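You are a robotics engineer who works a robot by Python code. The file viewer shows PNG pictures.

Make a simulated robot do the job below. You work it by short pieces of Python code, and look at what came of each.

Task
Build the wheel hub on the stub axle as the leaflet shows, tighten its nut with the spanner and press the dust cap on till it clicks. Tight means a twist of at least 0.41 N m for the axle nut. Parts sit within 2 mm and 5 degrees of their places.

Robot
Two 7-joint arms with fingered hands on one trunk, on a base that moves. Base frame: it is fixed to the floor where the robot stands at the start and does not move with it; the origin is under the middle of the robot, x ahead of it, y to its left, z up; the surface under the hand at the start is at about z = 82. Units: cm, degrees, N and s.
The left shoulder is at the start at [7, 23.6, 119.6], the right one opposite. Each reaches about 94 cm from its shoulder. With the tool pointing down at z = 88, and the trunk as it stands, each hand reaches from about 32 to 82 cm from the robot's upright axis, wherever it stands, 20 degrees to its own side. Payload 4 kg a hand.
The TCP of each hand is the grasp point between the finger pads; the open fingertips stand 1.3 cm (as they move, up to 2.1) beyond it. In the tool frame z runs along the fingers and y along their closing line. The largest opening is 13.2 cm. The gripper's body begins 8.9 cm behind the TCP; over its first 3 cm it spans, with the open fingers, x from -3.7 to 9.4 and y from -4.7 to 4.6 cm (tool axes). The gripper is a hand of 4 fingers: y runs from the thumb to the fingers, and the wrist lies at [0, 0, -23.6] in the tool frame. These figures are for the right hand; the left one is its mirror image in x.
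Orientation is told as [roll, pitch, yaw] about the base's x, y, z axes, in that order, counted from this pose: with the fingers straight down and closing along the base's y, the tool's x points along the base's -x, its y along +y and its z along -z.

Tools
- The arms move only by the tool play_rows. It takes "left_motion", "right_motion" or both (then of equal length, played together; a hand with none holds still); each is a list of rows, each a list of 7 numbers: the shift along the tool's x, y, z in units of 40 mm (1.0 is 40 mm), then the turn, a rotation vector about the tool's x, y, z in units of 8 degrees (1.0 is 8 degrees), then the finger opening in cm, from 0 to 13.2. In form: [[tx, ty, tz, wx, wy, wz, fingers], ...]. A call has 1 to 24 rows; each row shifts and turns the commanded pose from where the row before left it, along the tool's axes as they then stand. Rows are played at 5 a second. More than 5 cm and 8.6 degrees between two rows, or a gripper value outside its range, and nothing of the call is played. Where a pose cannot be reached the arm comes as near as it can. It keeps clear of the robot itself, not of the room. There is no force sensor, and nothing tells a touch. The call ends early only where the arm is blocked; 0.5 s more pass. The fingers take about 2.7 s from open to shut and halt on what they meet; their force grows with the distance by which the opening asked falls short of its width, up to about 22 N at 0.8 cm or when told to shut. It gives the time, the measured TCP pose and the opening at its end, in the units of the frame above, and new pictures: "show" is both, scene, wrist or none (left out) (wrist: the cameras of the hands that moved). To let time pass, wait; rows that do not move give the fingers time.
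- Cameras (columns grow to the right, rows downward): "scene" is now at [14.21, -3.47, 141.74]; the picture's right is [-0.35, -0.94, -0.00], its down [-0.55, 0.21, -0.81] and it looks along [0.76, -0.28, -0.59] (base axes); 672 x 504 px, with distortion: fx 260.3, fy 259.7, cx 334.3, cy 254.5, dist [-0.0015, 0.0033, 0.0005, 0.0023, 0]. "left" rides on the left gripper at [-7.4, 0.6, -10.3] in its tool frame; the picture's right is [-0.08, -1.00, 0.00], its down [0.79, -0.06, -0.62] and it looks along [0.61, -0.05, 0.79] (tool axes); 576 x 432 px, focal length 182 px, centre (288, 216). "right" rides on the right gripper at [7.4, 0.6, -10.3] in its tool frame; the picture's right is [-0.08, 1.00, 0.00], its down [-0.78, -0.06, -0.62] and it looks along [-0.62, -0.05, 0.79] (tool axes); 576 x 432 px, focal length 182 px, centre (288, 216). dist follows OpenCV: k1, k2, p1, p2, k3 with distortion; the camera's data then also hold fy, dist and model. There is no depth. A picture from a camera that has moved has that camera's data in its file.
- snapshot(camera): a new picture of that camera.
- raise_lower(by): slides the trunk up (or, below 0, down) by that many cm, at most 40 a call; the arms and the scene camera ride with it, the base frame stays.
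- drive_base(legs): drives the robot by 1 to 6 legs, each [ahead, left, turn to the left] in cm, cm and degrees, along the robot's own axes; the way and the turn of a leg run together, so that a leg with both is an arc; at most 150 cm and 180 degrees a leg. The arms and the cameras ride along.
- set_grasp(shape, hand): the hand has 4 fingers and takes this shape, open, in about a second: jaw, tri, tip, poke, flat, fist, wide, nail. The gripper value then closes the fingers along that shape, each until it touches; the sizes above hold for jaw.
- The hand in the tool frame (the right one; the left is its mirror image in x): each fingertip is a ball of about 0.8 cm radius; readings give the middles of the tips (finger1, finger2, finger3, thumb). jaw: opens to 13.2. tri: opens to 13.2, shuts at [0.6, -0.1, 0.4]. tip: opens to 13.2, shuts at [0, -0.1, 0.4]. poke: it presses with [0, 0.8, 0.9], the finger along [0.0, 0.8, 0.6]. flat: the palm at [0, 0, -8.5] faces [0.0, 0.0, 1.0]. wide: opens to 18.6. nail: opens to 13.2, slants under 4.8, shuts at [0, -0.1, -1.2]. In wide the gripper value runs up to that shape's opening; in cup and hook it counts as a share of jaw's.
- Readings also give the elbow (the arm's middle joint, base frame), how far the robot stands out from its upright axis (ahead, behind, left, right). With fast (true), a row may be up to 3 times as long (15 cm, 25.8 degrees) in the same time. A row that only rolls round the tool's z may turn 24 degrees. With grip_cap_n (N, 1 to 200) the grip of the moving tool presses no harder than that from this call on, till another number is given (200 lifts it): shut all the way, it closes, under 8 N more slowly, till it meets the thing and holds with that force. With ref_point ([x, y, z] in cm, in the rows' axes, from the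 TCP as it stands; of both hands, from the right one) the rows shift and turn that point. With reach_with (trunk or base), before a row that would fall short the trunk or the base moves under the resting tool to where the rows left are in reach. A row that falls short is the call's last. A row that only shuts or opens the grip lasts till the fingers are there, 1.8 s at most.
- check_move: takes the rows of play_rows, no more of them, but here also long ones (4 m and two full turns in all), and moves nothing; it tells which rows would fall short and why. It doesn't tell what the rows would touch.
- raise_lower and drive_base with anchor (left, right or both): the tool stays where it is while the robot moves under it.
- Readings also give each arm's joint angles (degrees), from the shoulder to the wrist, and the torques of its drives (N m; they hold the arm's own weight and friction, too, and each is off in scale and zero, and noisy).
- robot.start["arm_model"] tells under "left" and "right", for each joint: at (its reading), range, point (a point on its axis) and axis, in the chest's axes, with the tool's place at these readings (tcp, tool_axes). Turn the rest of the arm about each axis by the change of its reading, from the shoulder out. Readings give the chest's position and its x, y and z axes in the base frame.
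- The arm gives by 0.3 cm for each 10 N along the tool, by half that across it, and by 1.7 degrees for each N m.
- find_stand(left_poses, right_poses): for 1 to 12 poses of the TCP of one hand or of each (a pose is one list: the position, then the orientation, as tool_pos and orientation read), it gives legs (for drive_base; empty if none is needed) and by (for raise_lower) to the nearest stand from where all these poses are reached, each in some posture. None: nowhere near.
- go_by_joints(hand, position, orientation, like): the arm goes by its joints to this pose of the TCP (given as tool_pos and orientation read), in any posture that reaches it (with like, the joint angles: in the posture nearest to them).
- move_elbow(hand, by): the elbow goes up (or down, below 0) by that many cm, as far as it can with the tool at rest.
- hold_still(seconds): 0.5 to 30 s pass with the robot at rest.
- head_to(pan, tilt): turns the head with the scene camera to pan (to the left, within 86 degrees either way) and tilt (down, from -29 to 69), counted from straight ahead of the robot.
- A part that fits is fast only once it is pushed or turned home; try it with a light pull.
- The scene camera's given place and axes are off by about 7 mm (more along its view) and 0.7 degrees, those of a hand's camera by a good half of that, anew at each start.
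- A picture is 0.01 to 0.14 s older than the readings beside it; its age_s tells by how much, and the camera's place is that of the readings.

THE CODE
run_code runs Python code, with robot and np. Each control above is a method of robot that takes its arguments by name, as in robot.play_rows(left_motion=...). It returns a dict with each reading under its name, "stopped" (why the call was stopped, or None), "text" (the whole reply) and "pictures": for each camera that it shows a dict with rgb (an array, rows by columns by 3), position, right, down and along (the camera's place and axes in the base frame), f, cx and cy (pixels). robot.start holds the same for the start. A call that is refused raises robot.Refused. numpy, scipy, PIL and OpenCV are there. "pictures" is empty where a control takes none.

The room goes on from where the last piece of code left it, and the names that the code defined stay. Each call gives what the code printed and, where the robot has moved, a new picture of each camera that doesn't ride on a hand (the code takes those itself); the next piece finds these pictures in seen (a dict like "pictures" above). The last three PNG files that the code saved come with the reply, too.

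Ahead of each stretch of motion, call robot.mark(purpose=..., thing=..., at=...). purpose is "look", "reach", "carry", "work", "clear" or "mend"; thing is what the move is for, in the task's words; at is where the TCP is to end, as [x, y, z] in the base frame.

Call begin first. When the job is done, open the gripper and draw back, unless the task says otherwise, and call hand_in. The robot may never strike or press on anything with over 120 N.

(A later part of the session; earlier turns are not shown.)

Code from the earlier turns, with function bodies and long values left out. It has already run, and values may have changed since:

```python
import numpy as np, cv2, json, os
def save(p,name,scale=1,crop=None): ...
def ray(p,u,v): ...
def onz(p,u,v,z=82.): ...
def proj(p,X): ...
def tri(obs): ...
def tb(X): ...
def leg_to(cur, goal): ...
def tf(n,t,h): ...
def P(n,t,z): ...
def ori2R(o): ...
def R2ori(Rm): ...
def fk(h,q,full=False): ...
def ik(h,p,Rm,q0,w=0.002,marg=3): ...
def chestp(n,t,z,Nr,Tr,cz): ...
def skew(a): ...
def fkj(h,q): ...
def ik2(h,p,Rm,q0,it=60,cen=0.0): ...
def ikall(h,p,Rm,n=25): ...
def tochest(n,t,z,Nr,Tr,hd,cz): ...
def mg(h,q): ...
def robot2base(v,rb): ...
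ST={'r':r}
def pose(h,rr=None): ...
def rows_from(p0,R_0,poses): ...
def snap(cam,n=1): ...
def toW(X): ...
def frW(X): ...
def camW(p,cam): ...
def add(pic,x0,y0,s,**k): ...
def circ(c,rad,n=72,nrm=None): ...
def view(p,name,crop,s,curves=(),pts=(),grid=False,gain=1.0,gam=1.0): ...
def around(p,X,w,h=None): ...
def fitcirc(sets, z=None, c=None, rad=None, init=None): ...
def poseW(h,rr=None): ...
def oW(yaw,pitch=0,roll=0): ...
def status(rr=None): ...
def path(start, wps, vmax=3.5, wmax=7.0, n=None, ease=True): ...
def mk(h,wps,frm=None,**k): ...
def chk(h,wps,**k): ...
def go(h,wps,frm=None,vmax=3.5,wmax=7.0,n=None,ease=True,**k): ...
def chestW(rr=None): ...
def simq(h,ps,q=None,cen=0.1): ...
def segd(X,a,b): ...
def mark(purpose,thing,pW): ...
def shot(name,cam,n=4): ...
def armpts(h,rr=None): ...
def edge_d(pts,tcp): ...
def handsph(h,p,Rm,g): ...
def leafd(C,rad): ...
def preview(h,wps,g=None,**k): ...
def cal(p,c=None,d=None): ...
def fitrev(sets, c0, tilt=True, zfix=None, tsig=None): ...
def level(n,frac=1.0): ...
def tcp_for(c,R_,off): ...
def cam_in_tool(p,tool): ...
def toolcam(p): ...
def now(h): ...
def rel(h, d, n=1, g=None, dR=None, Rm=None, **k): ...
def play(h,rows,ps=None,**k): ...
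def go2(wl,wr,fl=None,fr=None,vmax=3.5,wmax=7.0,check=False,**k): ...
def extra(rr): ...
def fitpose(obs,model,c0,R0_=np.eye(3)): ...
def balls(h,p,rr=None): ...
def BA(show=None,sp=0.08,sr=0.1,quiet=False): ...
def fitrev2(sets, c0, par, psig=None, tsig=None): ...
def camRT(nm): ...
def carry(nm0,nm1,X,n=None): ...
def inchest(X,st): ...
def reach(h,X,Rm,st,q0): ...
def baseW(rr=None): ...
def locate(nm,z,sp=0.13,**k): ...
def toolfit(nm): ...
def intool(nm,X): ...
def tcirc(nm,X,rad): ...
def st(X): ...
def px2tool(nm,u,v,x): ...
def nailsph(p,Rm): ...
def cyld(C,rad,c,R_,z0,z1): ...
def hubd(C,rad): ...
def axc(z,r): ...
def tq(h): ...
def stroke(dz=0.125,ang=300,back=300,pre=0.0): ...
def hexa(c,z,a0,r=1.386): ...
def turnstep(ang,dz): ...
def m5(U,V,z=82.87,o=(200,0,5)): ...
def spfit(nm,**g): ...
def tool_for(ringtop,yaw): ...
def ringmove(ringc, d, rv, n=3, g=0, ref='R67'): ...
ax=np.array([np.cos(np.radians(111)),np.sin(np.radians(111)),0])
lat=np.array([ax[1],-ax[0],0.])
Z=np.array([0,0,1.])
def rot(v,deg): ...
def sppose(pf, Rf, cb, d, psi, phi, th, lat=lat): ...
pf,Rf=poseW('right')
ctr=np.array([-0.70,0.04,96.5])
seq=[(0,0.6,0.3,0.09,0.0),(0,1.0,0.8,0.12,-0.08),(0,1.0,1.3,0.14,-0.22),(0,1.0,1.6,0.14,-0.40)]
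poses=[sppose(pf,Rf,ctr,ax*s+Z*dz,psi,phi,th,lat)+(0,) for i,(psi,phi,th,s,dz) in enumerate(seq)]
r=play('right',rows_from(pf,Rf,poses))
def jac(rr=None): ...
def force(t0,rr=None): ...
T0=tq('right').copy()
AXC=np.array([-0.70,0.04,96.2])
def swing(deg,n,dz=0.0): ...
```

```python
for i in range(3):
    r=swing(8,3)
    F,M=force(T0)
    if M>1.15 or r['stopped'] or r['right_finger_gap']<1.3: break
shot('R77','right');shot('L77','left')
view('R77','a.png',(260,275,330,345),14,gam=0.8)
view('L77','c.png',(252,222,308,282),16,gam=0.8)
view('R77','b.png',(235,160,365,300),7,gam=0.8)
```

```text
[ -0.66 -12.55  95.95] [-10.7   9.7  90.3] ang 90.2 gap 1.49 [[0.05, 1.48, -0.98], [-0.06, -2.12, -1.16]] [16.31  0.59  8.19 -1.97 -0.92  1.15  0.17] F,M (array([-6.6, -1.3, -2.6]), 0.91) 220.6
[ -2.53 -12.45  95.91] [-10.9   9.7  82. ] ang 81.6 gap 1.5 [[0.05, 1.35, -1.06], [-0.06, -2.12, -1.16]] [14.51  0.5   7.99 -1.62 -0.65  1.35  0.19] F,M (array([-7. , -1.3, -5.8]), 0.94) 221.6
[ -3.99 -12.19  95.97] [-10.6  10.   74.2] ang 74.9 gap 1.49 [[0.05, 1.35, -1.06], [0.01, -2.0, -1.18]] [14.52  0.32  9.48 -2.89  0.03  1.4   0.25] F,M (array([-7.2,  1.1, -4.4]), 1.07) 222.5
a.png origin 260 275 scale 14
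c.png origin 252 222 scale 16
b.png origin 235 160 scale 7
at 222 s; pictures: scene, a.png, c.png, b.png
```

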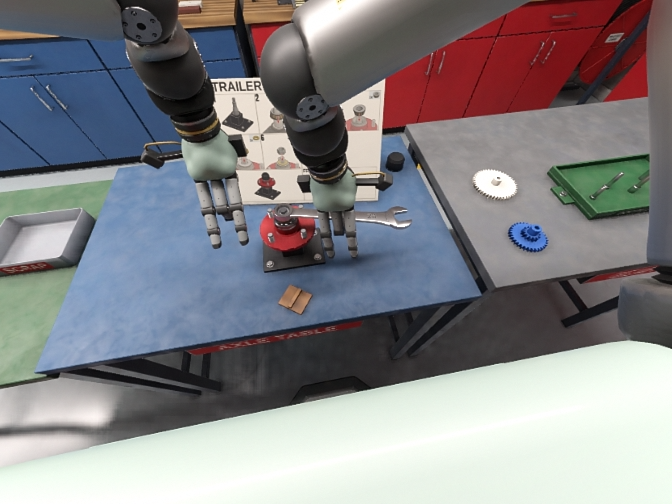

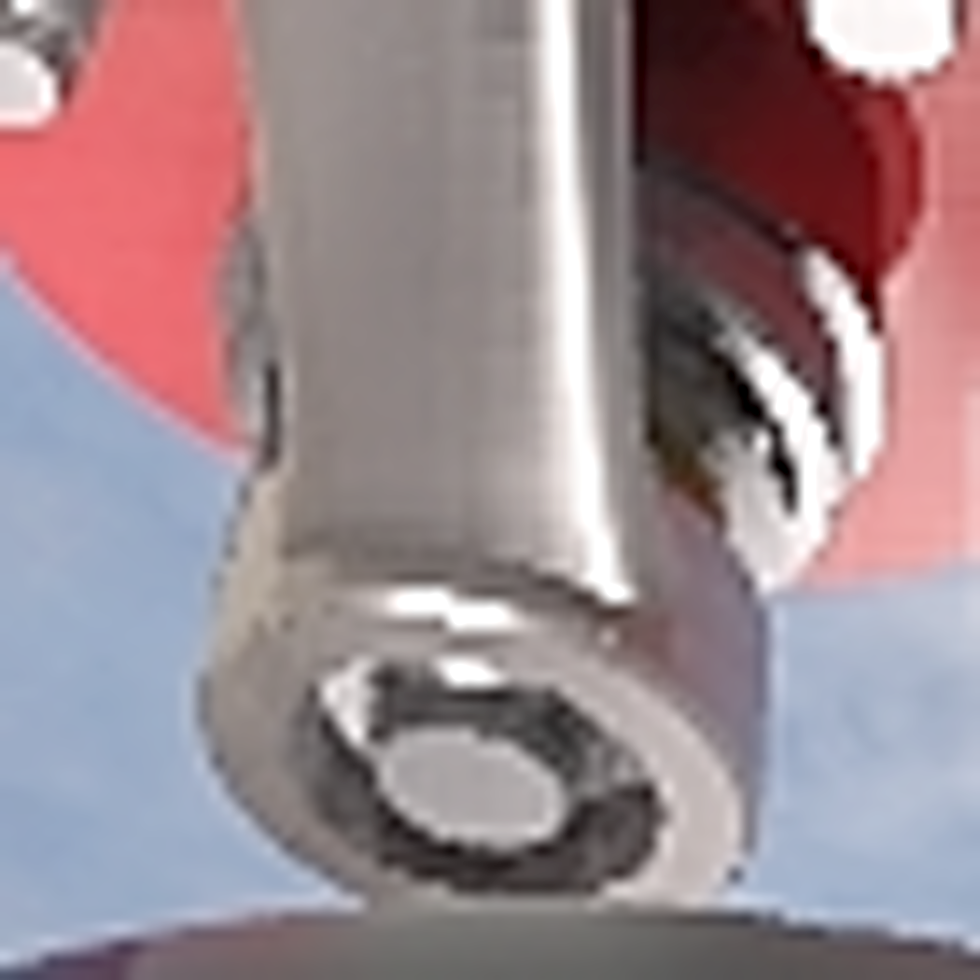

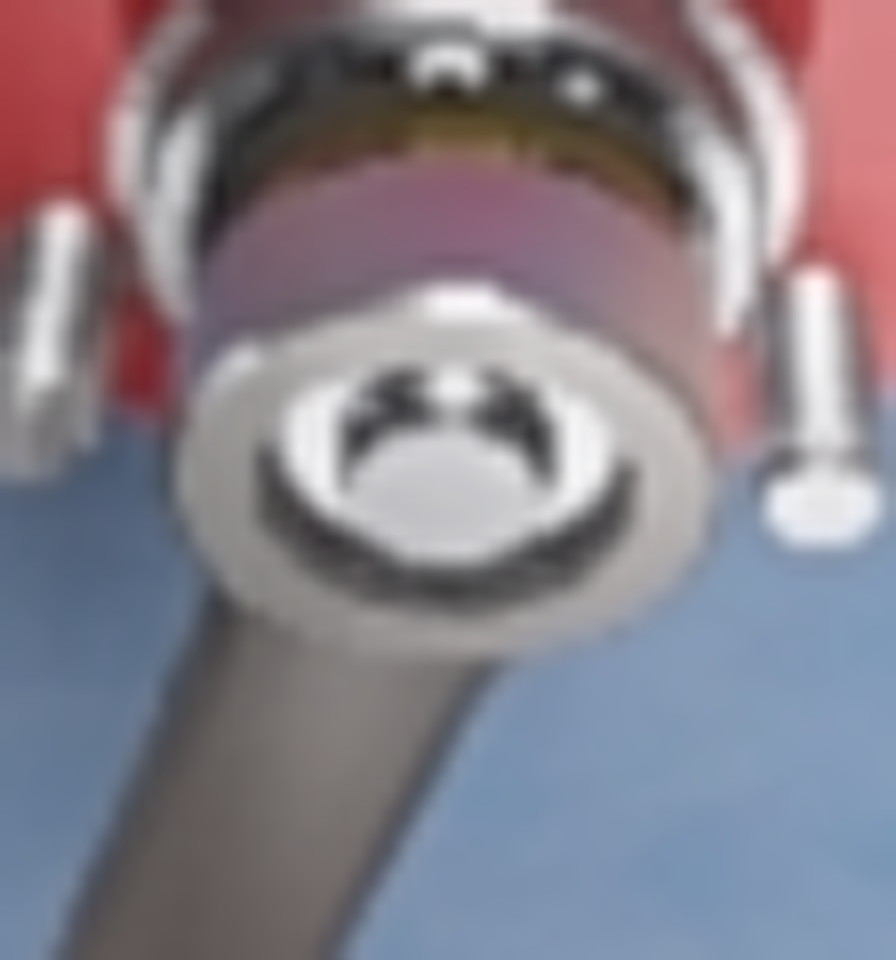

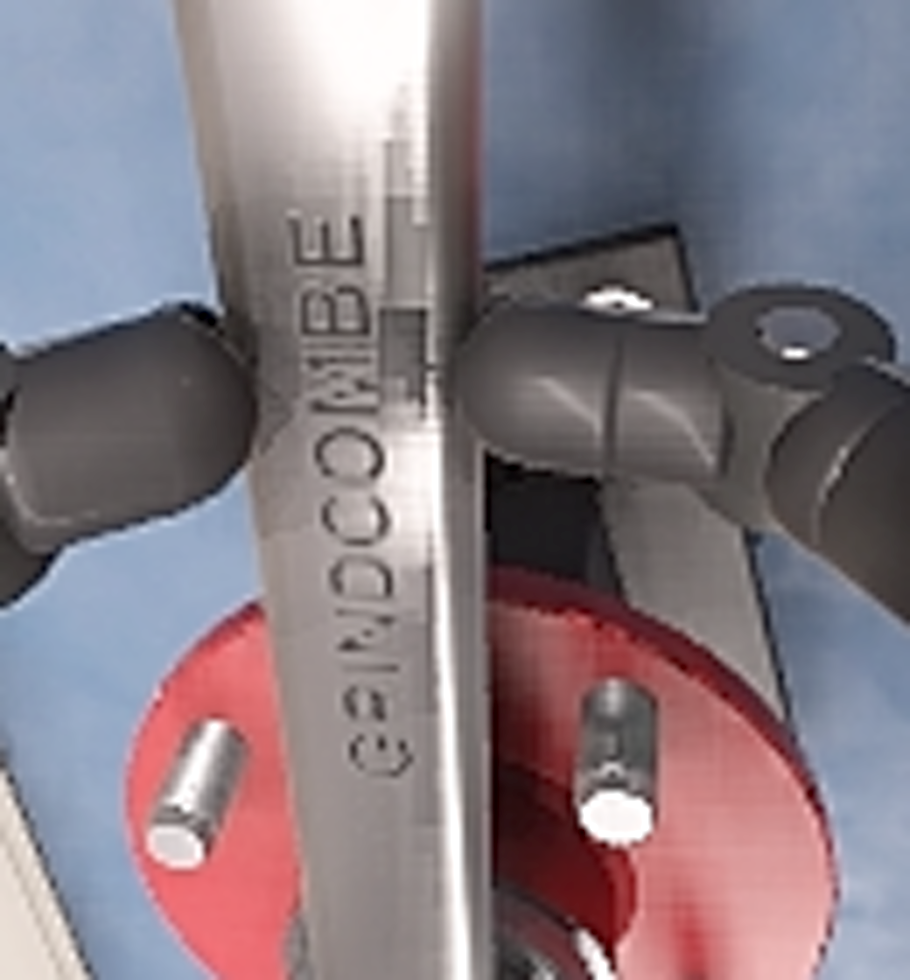

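```python
r=swing(7,3); rl=r
shot('R78','right')
r=swing(-3.5,2)
print('loaded minus unloaded',force(tq('right'),rl))
shot('R79','right');shot('L79','left')
view('R78','a.png',(235,160,365,300),7,gam=0.8)
view('L79','c.png',(252,222,308,282),16,gam=0.8)
view('R79','b.png',(235,160,365,300),7,gam=0.8)
```

```text
[ -5.61 -11.63  95.98] [-10.5   9.8  67. ] ang 67.2 gap 1.49 [[0.05, 1.35, -1.06], [-0.04, -2.23, -1.16]] [14.4   0.45  8.69 -2.41 -0.21  1.6   0.12] F,M (array([-7.9, -0.4, -4.9]), 0.97) 223.8
[ -5.23 -11.86  95.94] [-10.2   9.9  70.4] ang 69.2 gap 1.5 [[-0.05, 1.53, -1.06], [-0.03, -2.09, -1.09]] [16.72  1.16  7.61 -5.38 -0.87  0.1   0.  ] F,M (array([-0.9, -1.6, -3.4]), 0.02) 224.4
loaded minus unloaded (array([-7. ,  1.2, -1.5]), 0.95)
a.png origin 235 160 scale 7
c.png origin 252 222 scale 16
b.png origin 235 160 scale 7
at 224 s; pictures: scene, a.png, c.png, b.png
```

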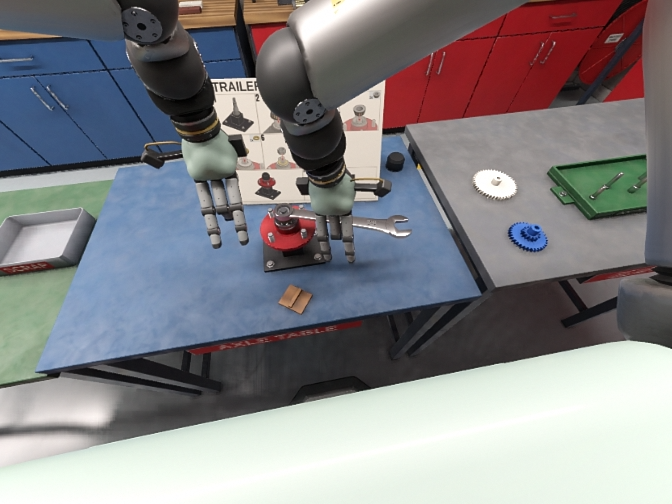

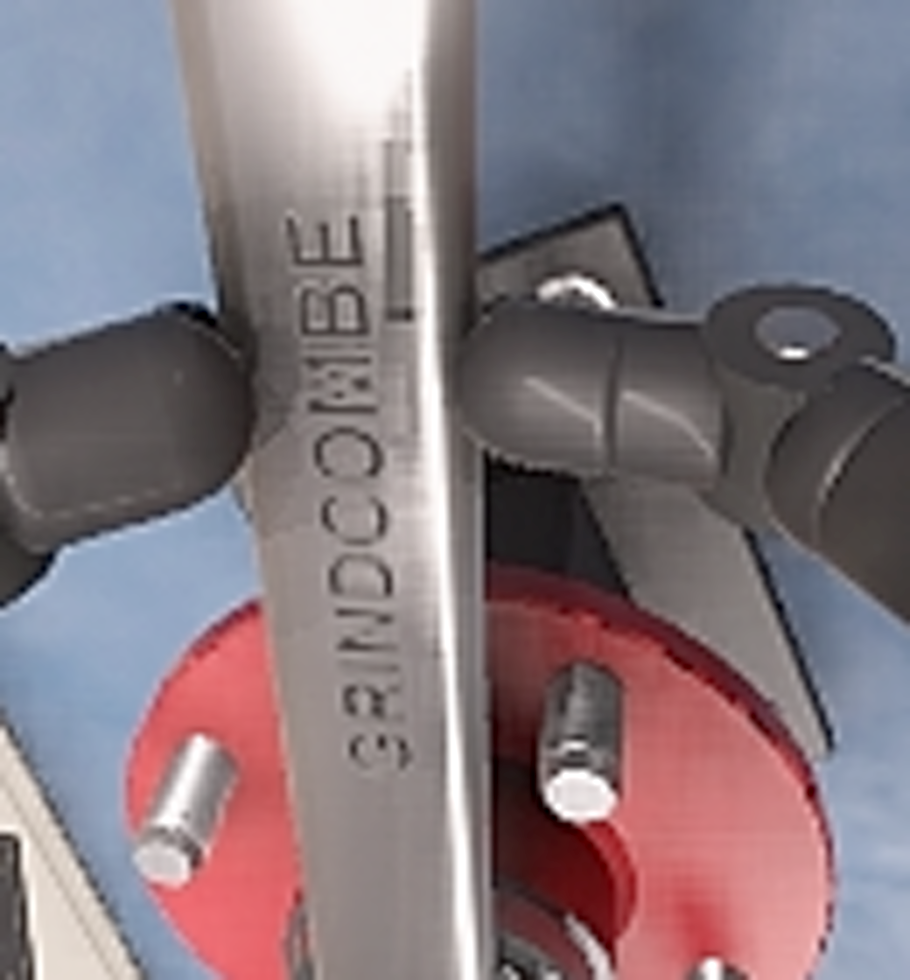

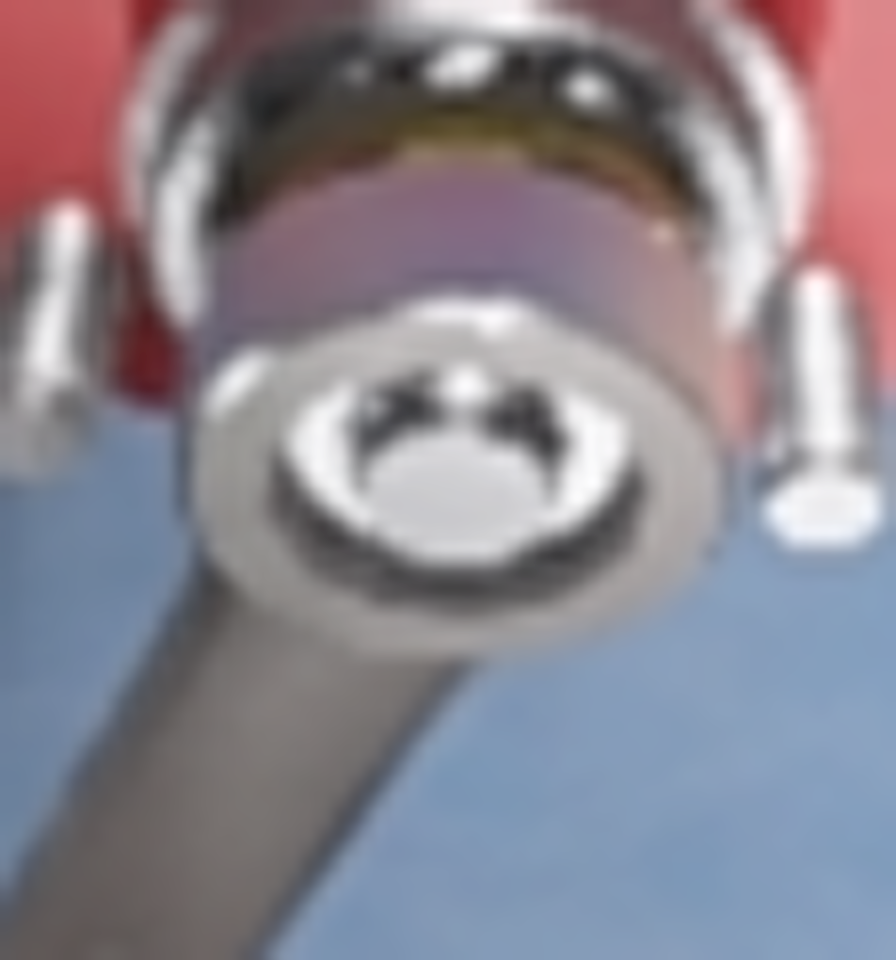

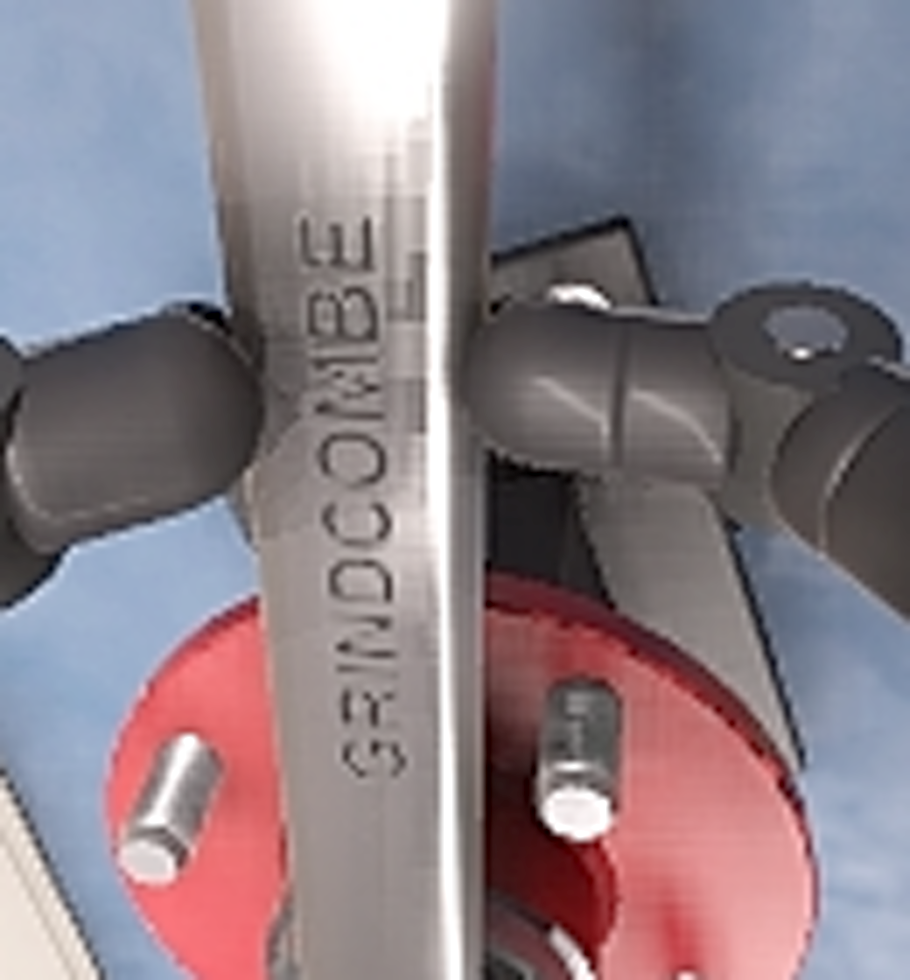

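```python
pf,Rf=poseW('right')
ax7=rot(Z,69.8-111)@ax; lat7=np.array([ax7[1],-ax7[0],0])
seq=[(0,0,-0.5,0.04,0.12),(0,0,-1.0,0.06,0.3),(0,0,-1.5,0.06,0.55)]
poses=[sppose(pf,Rf,AXC,ax7*s+Z*dz,psi,phi,th,lat7)+(0,) for i,(psi,phi,th,s,dz) in enumerate(seq)]
mark('clear','axle nut',poses[-1][0])
r=play('right',rows_from(pf,Rf,poses))
status();print(r['right_fingertips'],tq('right'),force(T0))
shot('R80','right');shot('L80','left')
view('R80','a.png',(260,275,330,345),14,gam=0.8)
view('L80','c.png',(252,222,308,282),16,gam=0.8)
view('R80','b.png',(235,160,365,300),7,gam=0.8)
```

```text
left [ -0.52   8.87 100.52] [ 0.4 -0.2 90. ] gap 4.41 q [128.8, 23.1, -120.8, 104.9, -67.8, 30.7, -12.1] elbow [-18.48  31.47 138.94]
right [ -5.2  -11.93  96.45] [-10.1   8.4  70.3] gap 1.5 q [127.0, 11.6, -117.9, 115.1, -70.6, 19.8, 25.7] elbow [-15.85 -30.92 138.99]
base [-51.93  -3.37] 0.2 chest z 119.35 t 225.3 stopped None
[[2.32, 7.83, 0.44], [-0.05, 1.53, -1.06], [-2.3, 7.8, 0.34], [-0.05, -2.01, -1.17]] [17.01  1.32  8.98 -5.58 -0.42 -0.15  0.05] (array([-0.4,  0.4, -2.4]), 0.09)
a.png origin 260 275 scale 14
c.png origin 252 222 scale 16
b.png origin 235 160 scale 7
at 225 s; pictures: scene, a.png, c.png, b.png
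```

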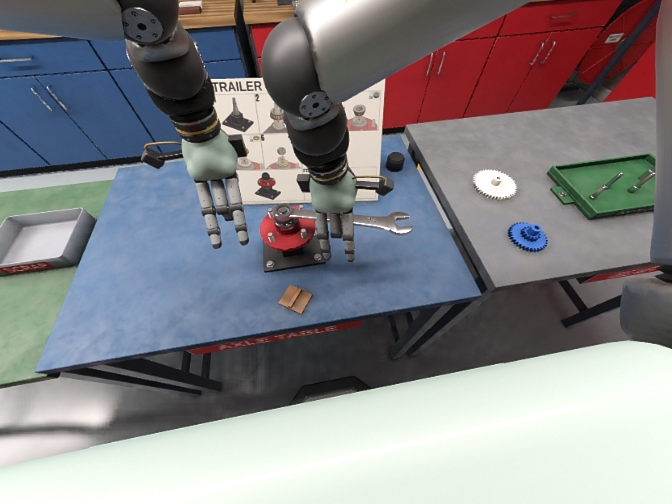

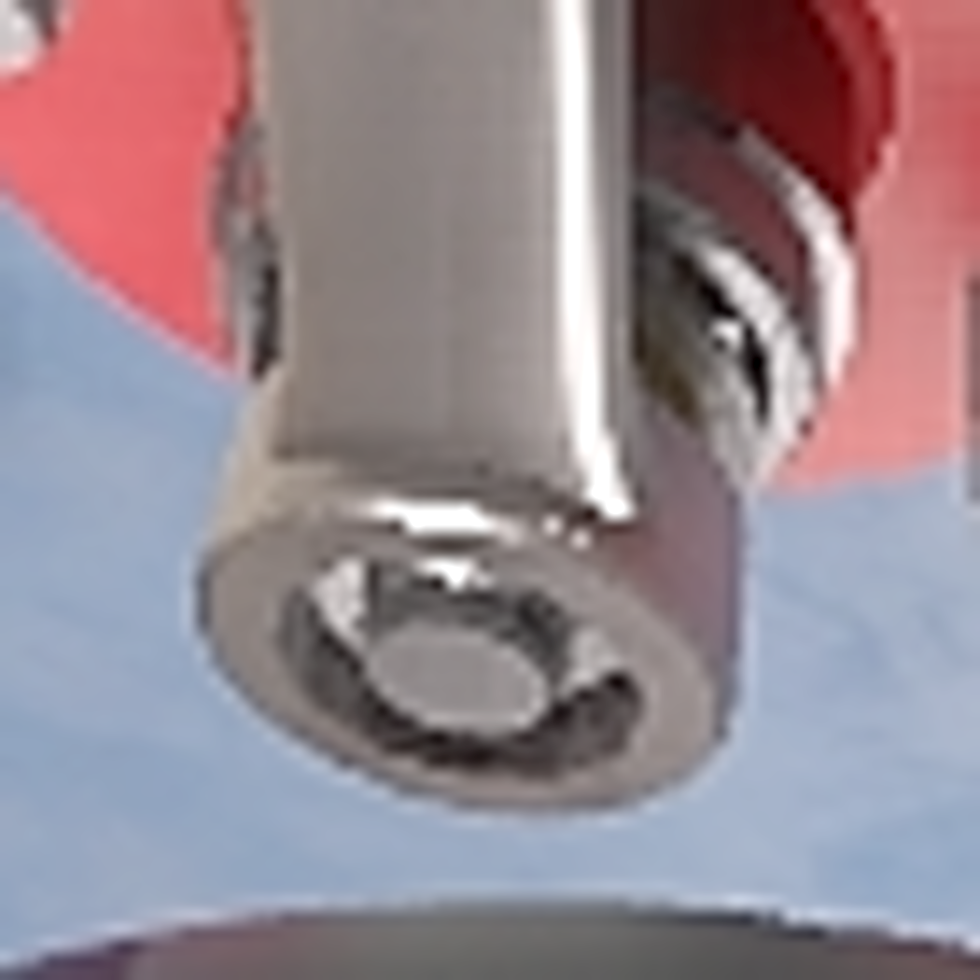

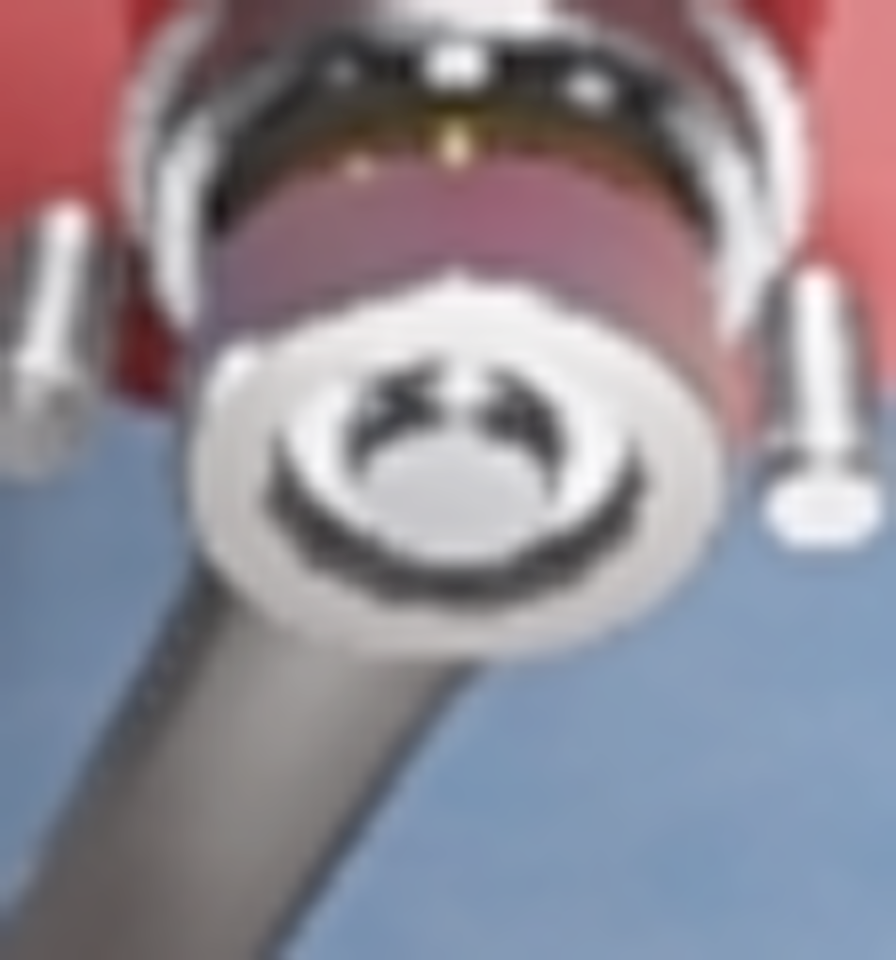

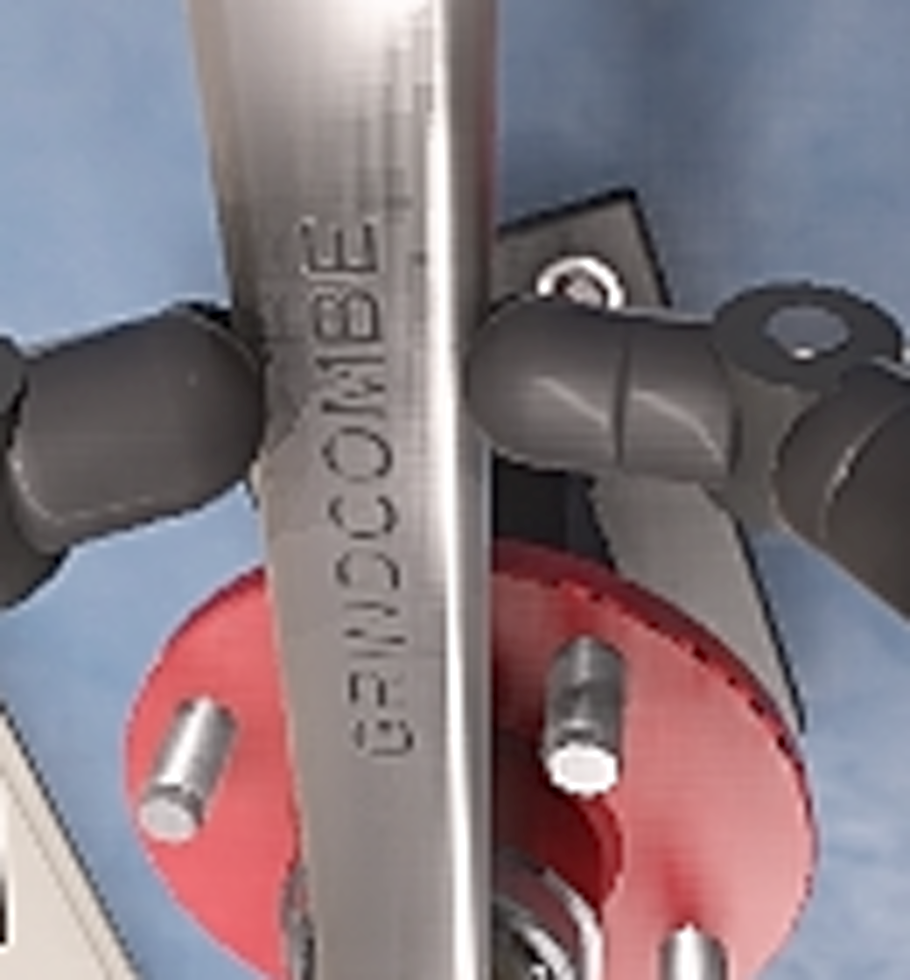

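```python
FREE=[([113.7,46.9,-125.5,128.3,-63.3,-9.1,-18.1],[0.06,-0.33,0.11]),([120.1,26.4,-113.1,108.3,-65.6,10.1,-28.7],[0.17,-0.33,0.08]),([119.2,24.2,-113.7,104.8,-66.9,13.4,-30.5],[0.16,-0.32,0.06]),([118.3,24.4,-114.1,105,-66.4,12.3,-30.4],[0.08,-0.33,0.10]),([120.5,20,-116,102.7,-67.7,13.1,-33.7],[-0.07,-0.42,0.09]),([125.1,13,-118.9,104,-70.2,13.8,-25.6],[-0.45,-0.37,0.08]),([110.3,41.7,-126.1,117.9,-63.7,2.9,-22.6],[-0.09,-0.05,0.07])]
Rc=chestW()[1]
def greg(q):
    P_,Rt,J,_=fkj('right',np.array(q));a=(Rc@J[3:]/20)[:,4:].T;Rt=Rc@Rt
    return np.c_[np.array([[ai@np.cross(Rt[:,k],Z) for k in range(3)] for ai in a]),np.eye(3)]
A=np.vstack([greg(q) for q,t in FREE]);b=np.concatenate([t for q,t in FREE])
prior=np.diag([1/0.3,1/0.1,0,1/0.2,1/0.2,1/0.2])*0.05
gx=np.linalg.lstsq(np.vstack([A,prior]),np.r_[b,np.zeros(6)],rcond=None)[0];print(gx,np.round(A@gx-b,2))
def side(q,t):
    P_,Rt,J,_=fkj('right',np.array(q));Jv=(Rc@J[:3]/100)[:2,4:6]
    dt=(np.array(t)-greg(q)@gx)[:2];F=np.linalg.solve(Jv.T,dt)
    a=-(Rc@Rt)[:,0];a[2]=0;a/=np.linalg.norm(a);return 'push toward ring %.1f, CCW side %.1f'%(F@a[:2],F@[a[1],-a[0]])
print('R72',side([125.0,13.6,-119.1,104.2,-70.0,13.5,-26.0],[-1.56,-0.77,0.03]))
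print('R73',side([122.3,18.0,-119.0,105.3,-66.1,12.0,-27.0],[-1.06,-0.63,0.09]))
print('R74',side([122.4,16.1,-119.3,105.1,-67.5,11.4,-26.0],[-0.69,-0.38,0.04]))
print('load',side(rl['right_joint angles'],rl['right_joint torques'][4:]))
print('now',side(ST['r']['right_joint angles'],tq('right')[4:]))
```

```text
[ 0.   -0.    2.03 -0.09  0.04  0.08] [-0.05 -0.02 -0.03 -0.02 -0.07  0.   -0.07  0.03  0.02  0.01  0.04 -0.02
  0.03  0.05 -0.01  0.12 -0.1   0.   -0.01  0.08  0.01]
R72 push toward ring -4.3, CCW side -0.5
R73 push toward ring -3.1, CCW side -0.5
R74 push toward ring -1.3, CCW side -0.9
load push toward ring -2.6, CCW side -6.9
now push toward ring 0.2, CCW side -0.1
at 225 s; pictures: none, as the robot has not moved
```

```python
pf,Rf=poseW('right')
seq=[(0.3,0,-1.0,0.0,0.05),(0.6,0,-2.0,0.0,0.12),(0.6,0,-3.0,0.0,0.25)]
poses=[sppose(pf,Rf,AXC,ax7*s+Z*dz,psi,phi,th,lat7)+(0,) for i,(psi,phi,th,s,dz) in enumerate(seq)]
mark('clear','axle nut',poses[-1][0])
r=play('right',rows_from(pf,Rf,poses))
status();print(r['right_fingertips'],tq('right'),side(r['right_joint angles'],tq('right')[4:]))
shot('R81','right');shot('L81','left')
view('R81','a.png',(260,275,330,345),14,gam=0.8)
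view('L81','c.png',(252,222,308,282),16,gam=0.8)
view('R81','b.png',(235,160,365,300),7,gam=0.8)
```

```text
left [ -0.51   8.91 100.51] [ 0.4 -0.2 90. ] gap 4.41 q [128.8, 23.1, -120.8, 104.9, -67.8, 30.7, -12.1] elbow [-18.48  31.47 138.94]
right [ -4.89 -11.92  96.65] [-10.6   5.5  71.1] gap 1.5 q [127.4, 14.6, -117.5, 117.3, -69.0, 17.6, 25.5] elbow [-16.35 -32.83 138.89]
base [-51.92  -3.36] 0.2 chest z 119.35 t 226.4 stopped None
[[2.32, 7.83, 0.44], [-0.05, 1.53, -1.06], [-2.3, 7.8, 0.34], [-0.05, -2.01, -1.17]] [16.19  0.83  8.29 -5.55 -0.76 -0.01  0.12] push toward ring -1.4, CCW side -0.3
a.png origin 260 275 scale 14
c.png origin 252 222 scale 16
b.png origin 235 160 scale 7
at 226 s; pictures: scene, a.png, c.png, b.png
```

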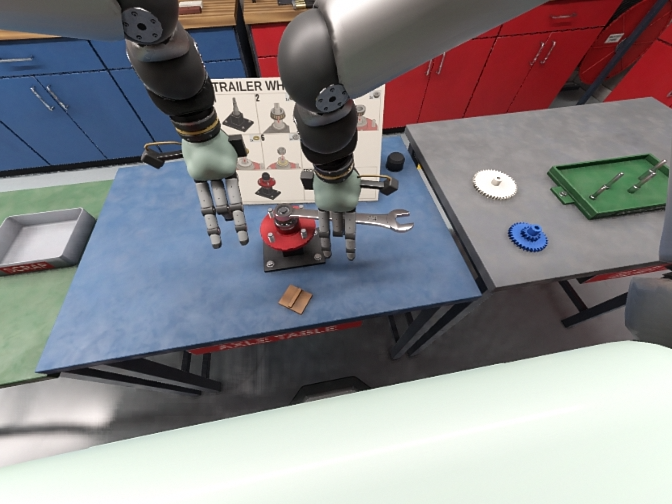

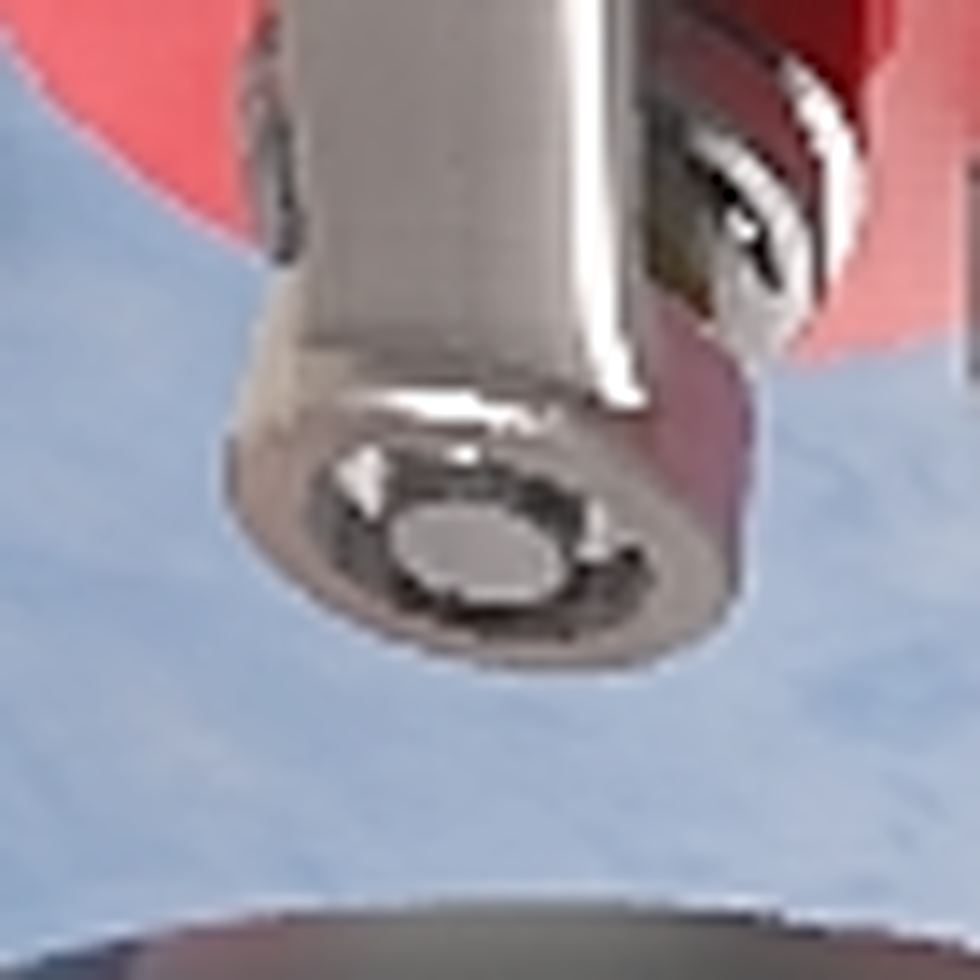

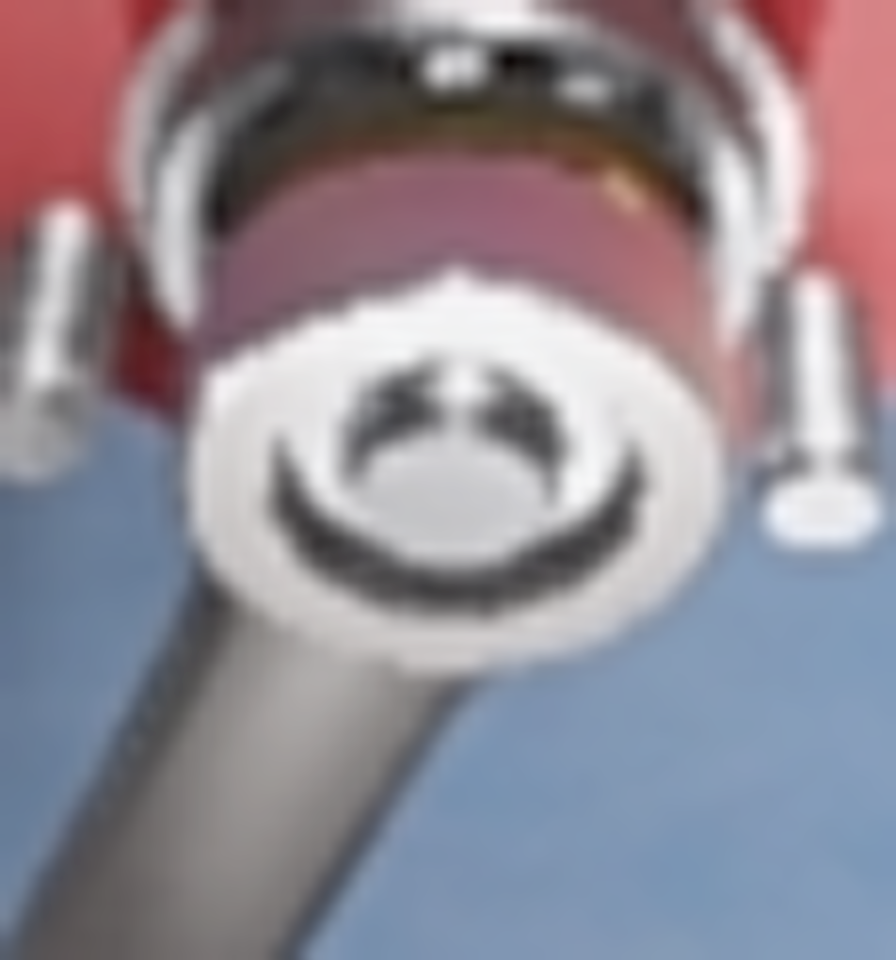

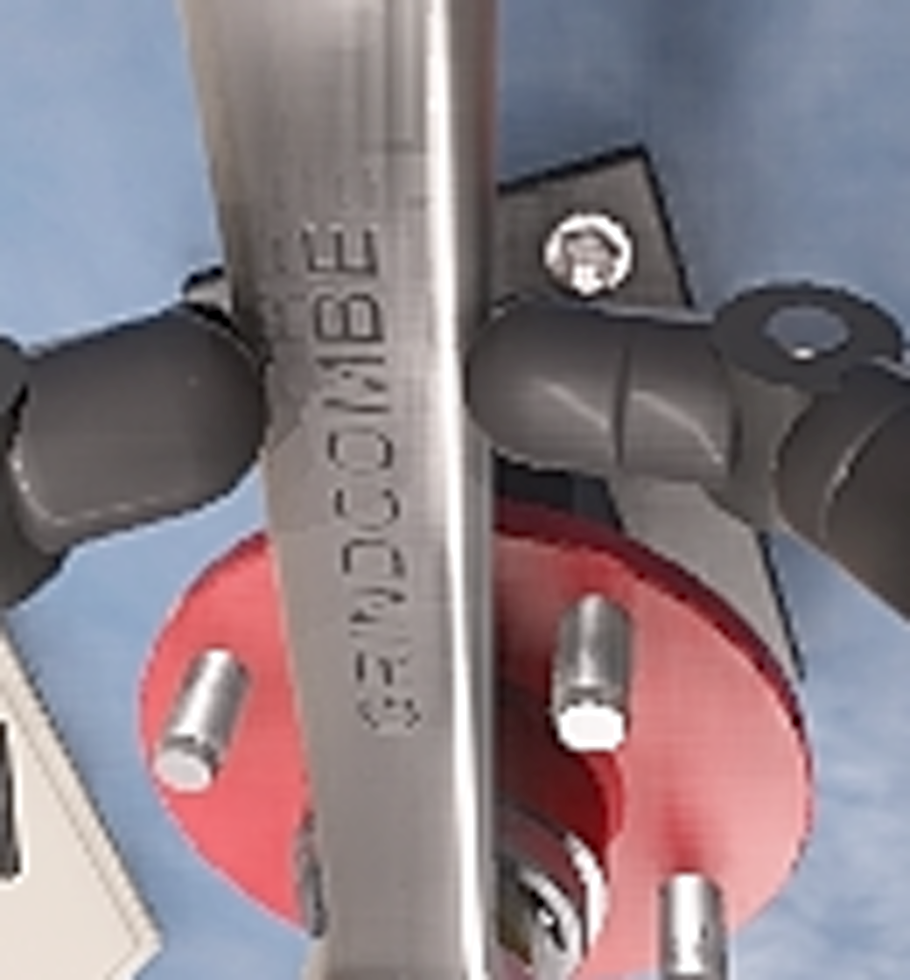

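```python
pf,Rf=poseW('right')
ring_c=np.array([-0.70,0.04,96.4])
seq=[(0,-1.2,0.0,0.08,0.0),(0,-2.4,-0.2,0.11,0.05),(0,-2.6,-0.5,0.11,0.25),(0,-2.6,-0.8,0.11,0.5)]
poses=[sppose(pf,Rf,ring_c,ax7*s+Z*dz,psi,phi,th,lat7)+(0,) for i,(psi,phi,th,s,dz) in enumerate(seq)]
mark('clear','axle nut',poses[-1][0])
r=play('right',rows_from(pf,Rf,poses))
status();print(r['right_fingertips'],tq('right'),side(r['right_joint angles'],tq('right')[4:]))
shot('R82','right');shot('L82','left')
view('R82','a.png',(260,265,330,335),14,gam=0.8)
view('L82','c.png',(252,222,308,282),16,gam=0.8)
view('R82','b.png',(235,160,365,300),7,gam=0.8)
```

```text
left [ -0.53   8.88 100.53] [ 0.4 -0.2 90. ] gap 4.41 q [128.8, 23.1, -120.8, 104.9, -67.8, 30.7, -12.1] elbow [-18.48  31.47 138.94]
right [ -4.87 -11.86  96.6 ] [-10.4   1.8  71.3] gap 1.5 q [127.0, 18.0, -117.0, 119.6, -67.1, 14.9, 26.0] elbow [-16.66 -34.75 138.49]
base [-51.93  -3.37] 0.2 chest z 119.35 t 227.6 stopped None
[[2.32, 7.83, 0.44], [-0.05, 1.53, -1.06], [-2.3, 7.8, 0.34], [-0.05, -2.01, -1.17]] [16.21  0.56  9.79 -5.85 -0.18 -0.21  0.08] push toward ring 0.3, CCW side -0.4
a.png origin 260 265 scale 14
c.png origin 252 222 scale 16
b.png origin 235 160 scale 7
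at 228 s; pictures: scene, a.png, c.png, b.png
```

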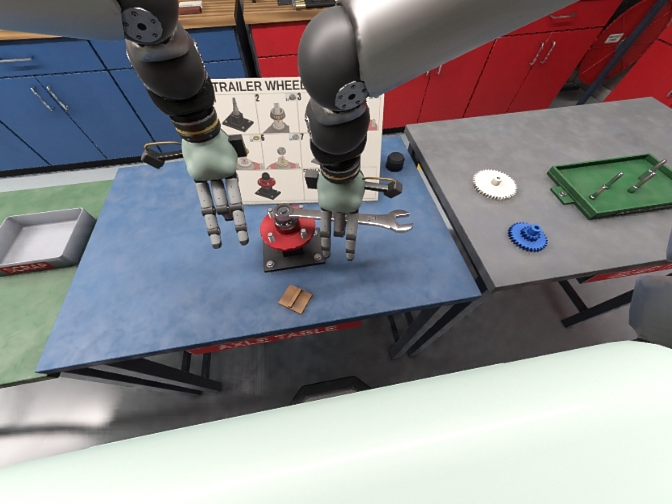

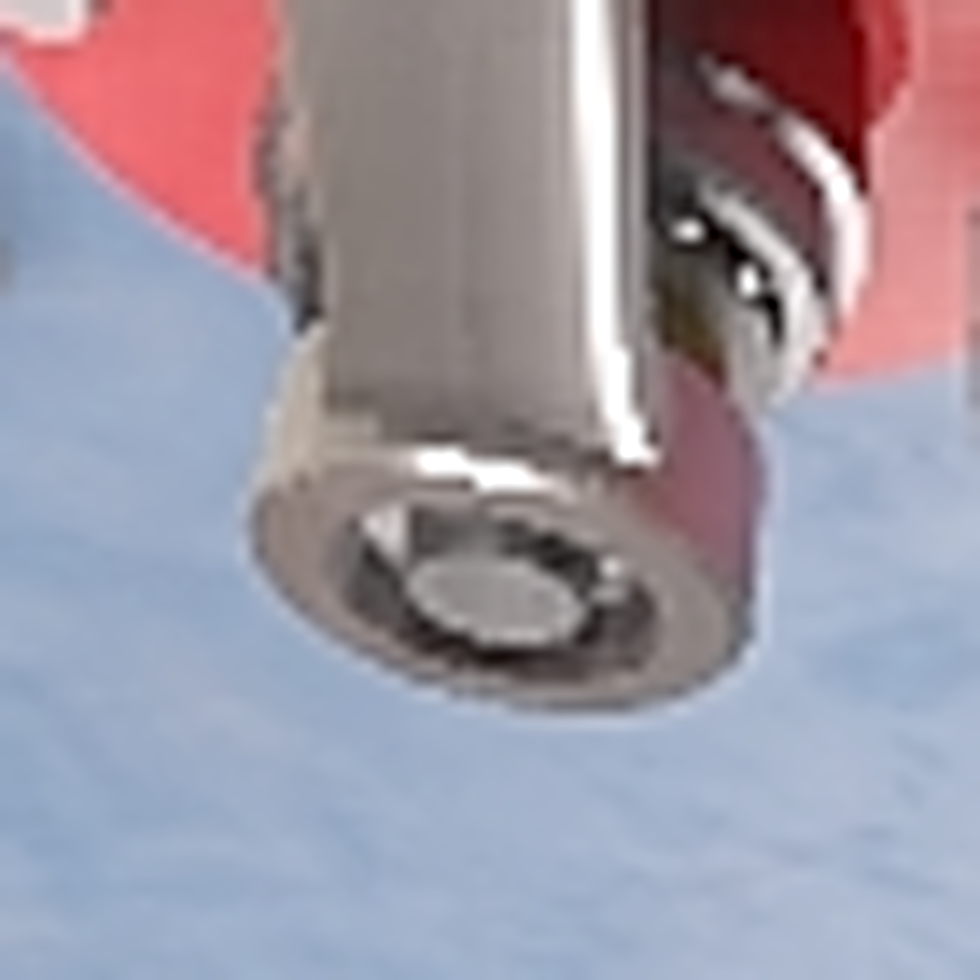

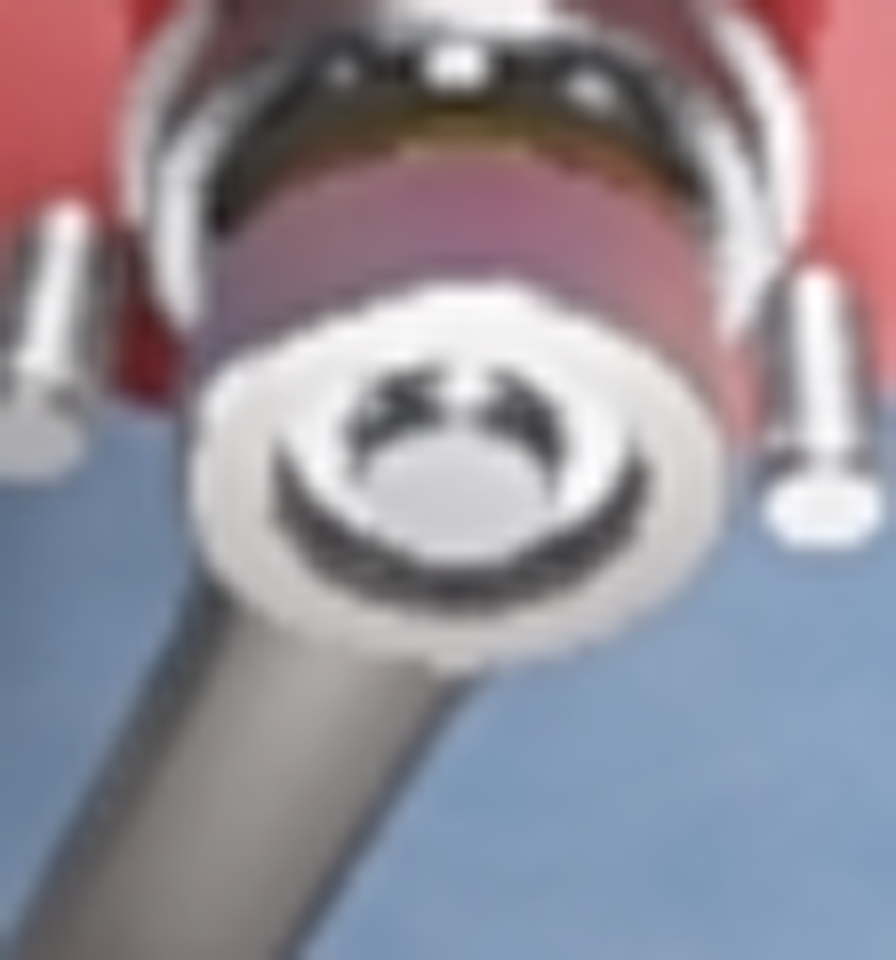

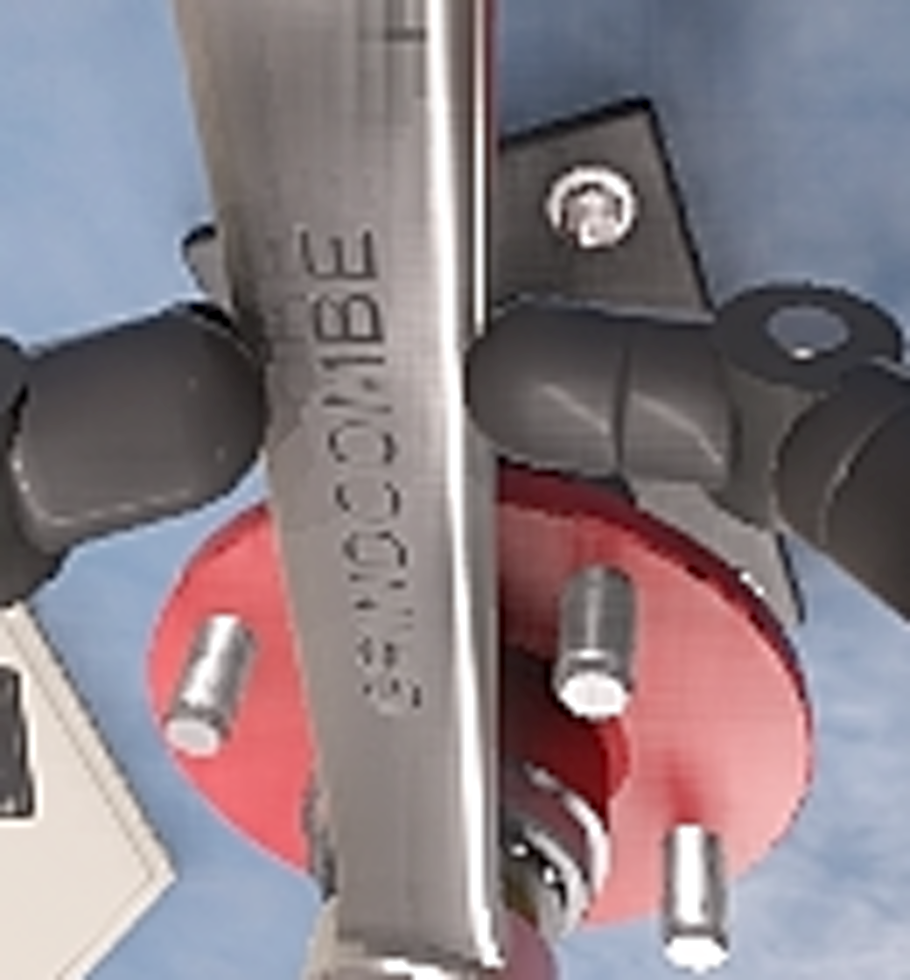

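```python
pl,Rl=poseW('left')
Rg=oW(71,-6)
print(np.round(Rg,2))
pg=np.array([-0.70,0.04,96.7])-Rg@np.array([0,-0.05,-1.15])
print(pg)
wl=[(pg+[0,1.2,3.6],oW(74,-5),4.9),(pg+[0,0,1.6],Rg,4.9)]
preview('left',wl,4.9); print(chk('left',wl+[(pg,Rg,4.9)]))
pr_,Rr_=poseW('right')
print('wrists',np.round(pg-23.6*Rg[:,2],1),np.round(pr_-23.6*Rr_[:,2],1), hubd(*nailsph(pg,Rg)))
```

```text
[[-0.32 -0.95  0.03]
 [-0.94  0.33  0.1 ]
 [-0.1   0.   -0.99]]
[-0.71  0.17 95.56]
[ -0.59   6.79 100.46] [ 128.   19. -120.  103.  -68.   31.  -14.] err 0.0 leaflet hand 18.2 arm 37.3
[-0.69  3.2  99.86] [ 127.   12. -119.  100.  -68.   31.  -18.] err 0.0 leaflet hand 17.6 arm 36.9
[-0.71  0.86 98.61] [ 126.    7. -119.   98.  -67.   30.  -21.] err 0.0 leaflet hand 16.8 arm 36.2
[-0.71  0.17 97.16] [ 124.    6. -120.   98.  -67.   29.  -22.] err 0.0 leaflet hand 16.1 arm 35.4
5 rows
left hand would fall short: row 4 (row 4: the arm would meet the other arm; short by 0.8 cm and 1.0 degrees; another posture of the arm reaches the last pose; with reach_with the robot looks for a place from which the rows are in reach)
left fingertips at the last pose, as now bent (base frame): [[90.6, -56.5, 96.8], [87.6, -49.7, 96.7], [94.1, -53.5, 96.5], [83.3, -45.1, 96.9]]
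None
wrists [ -1.5  -2.2 119. ] [ -8.7  -9.8 119.8] (0.55, 0)
at 228 s; pictures: scene
```

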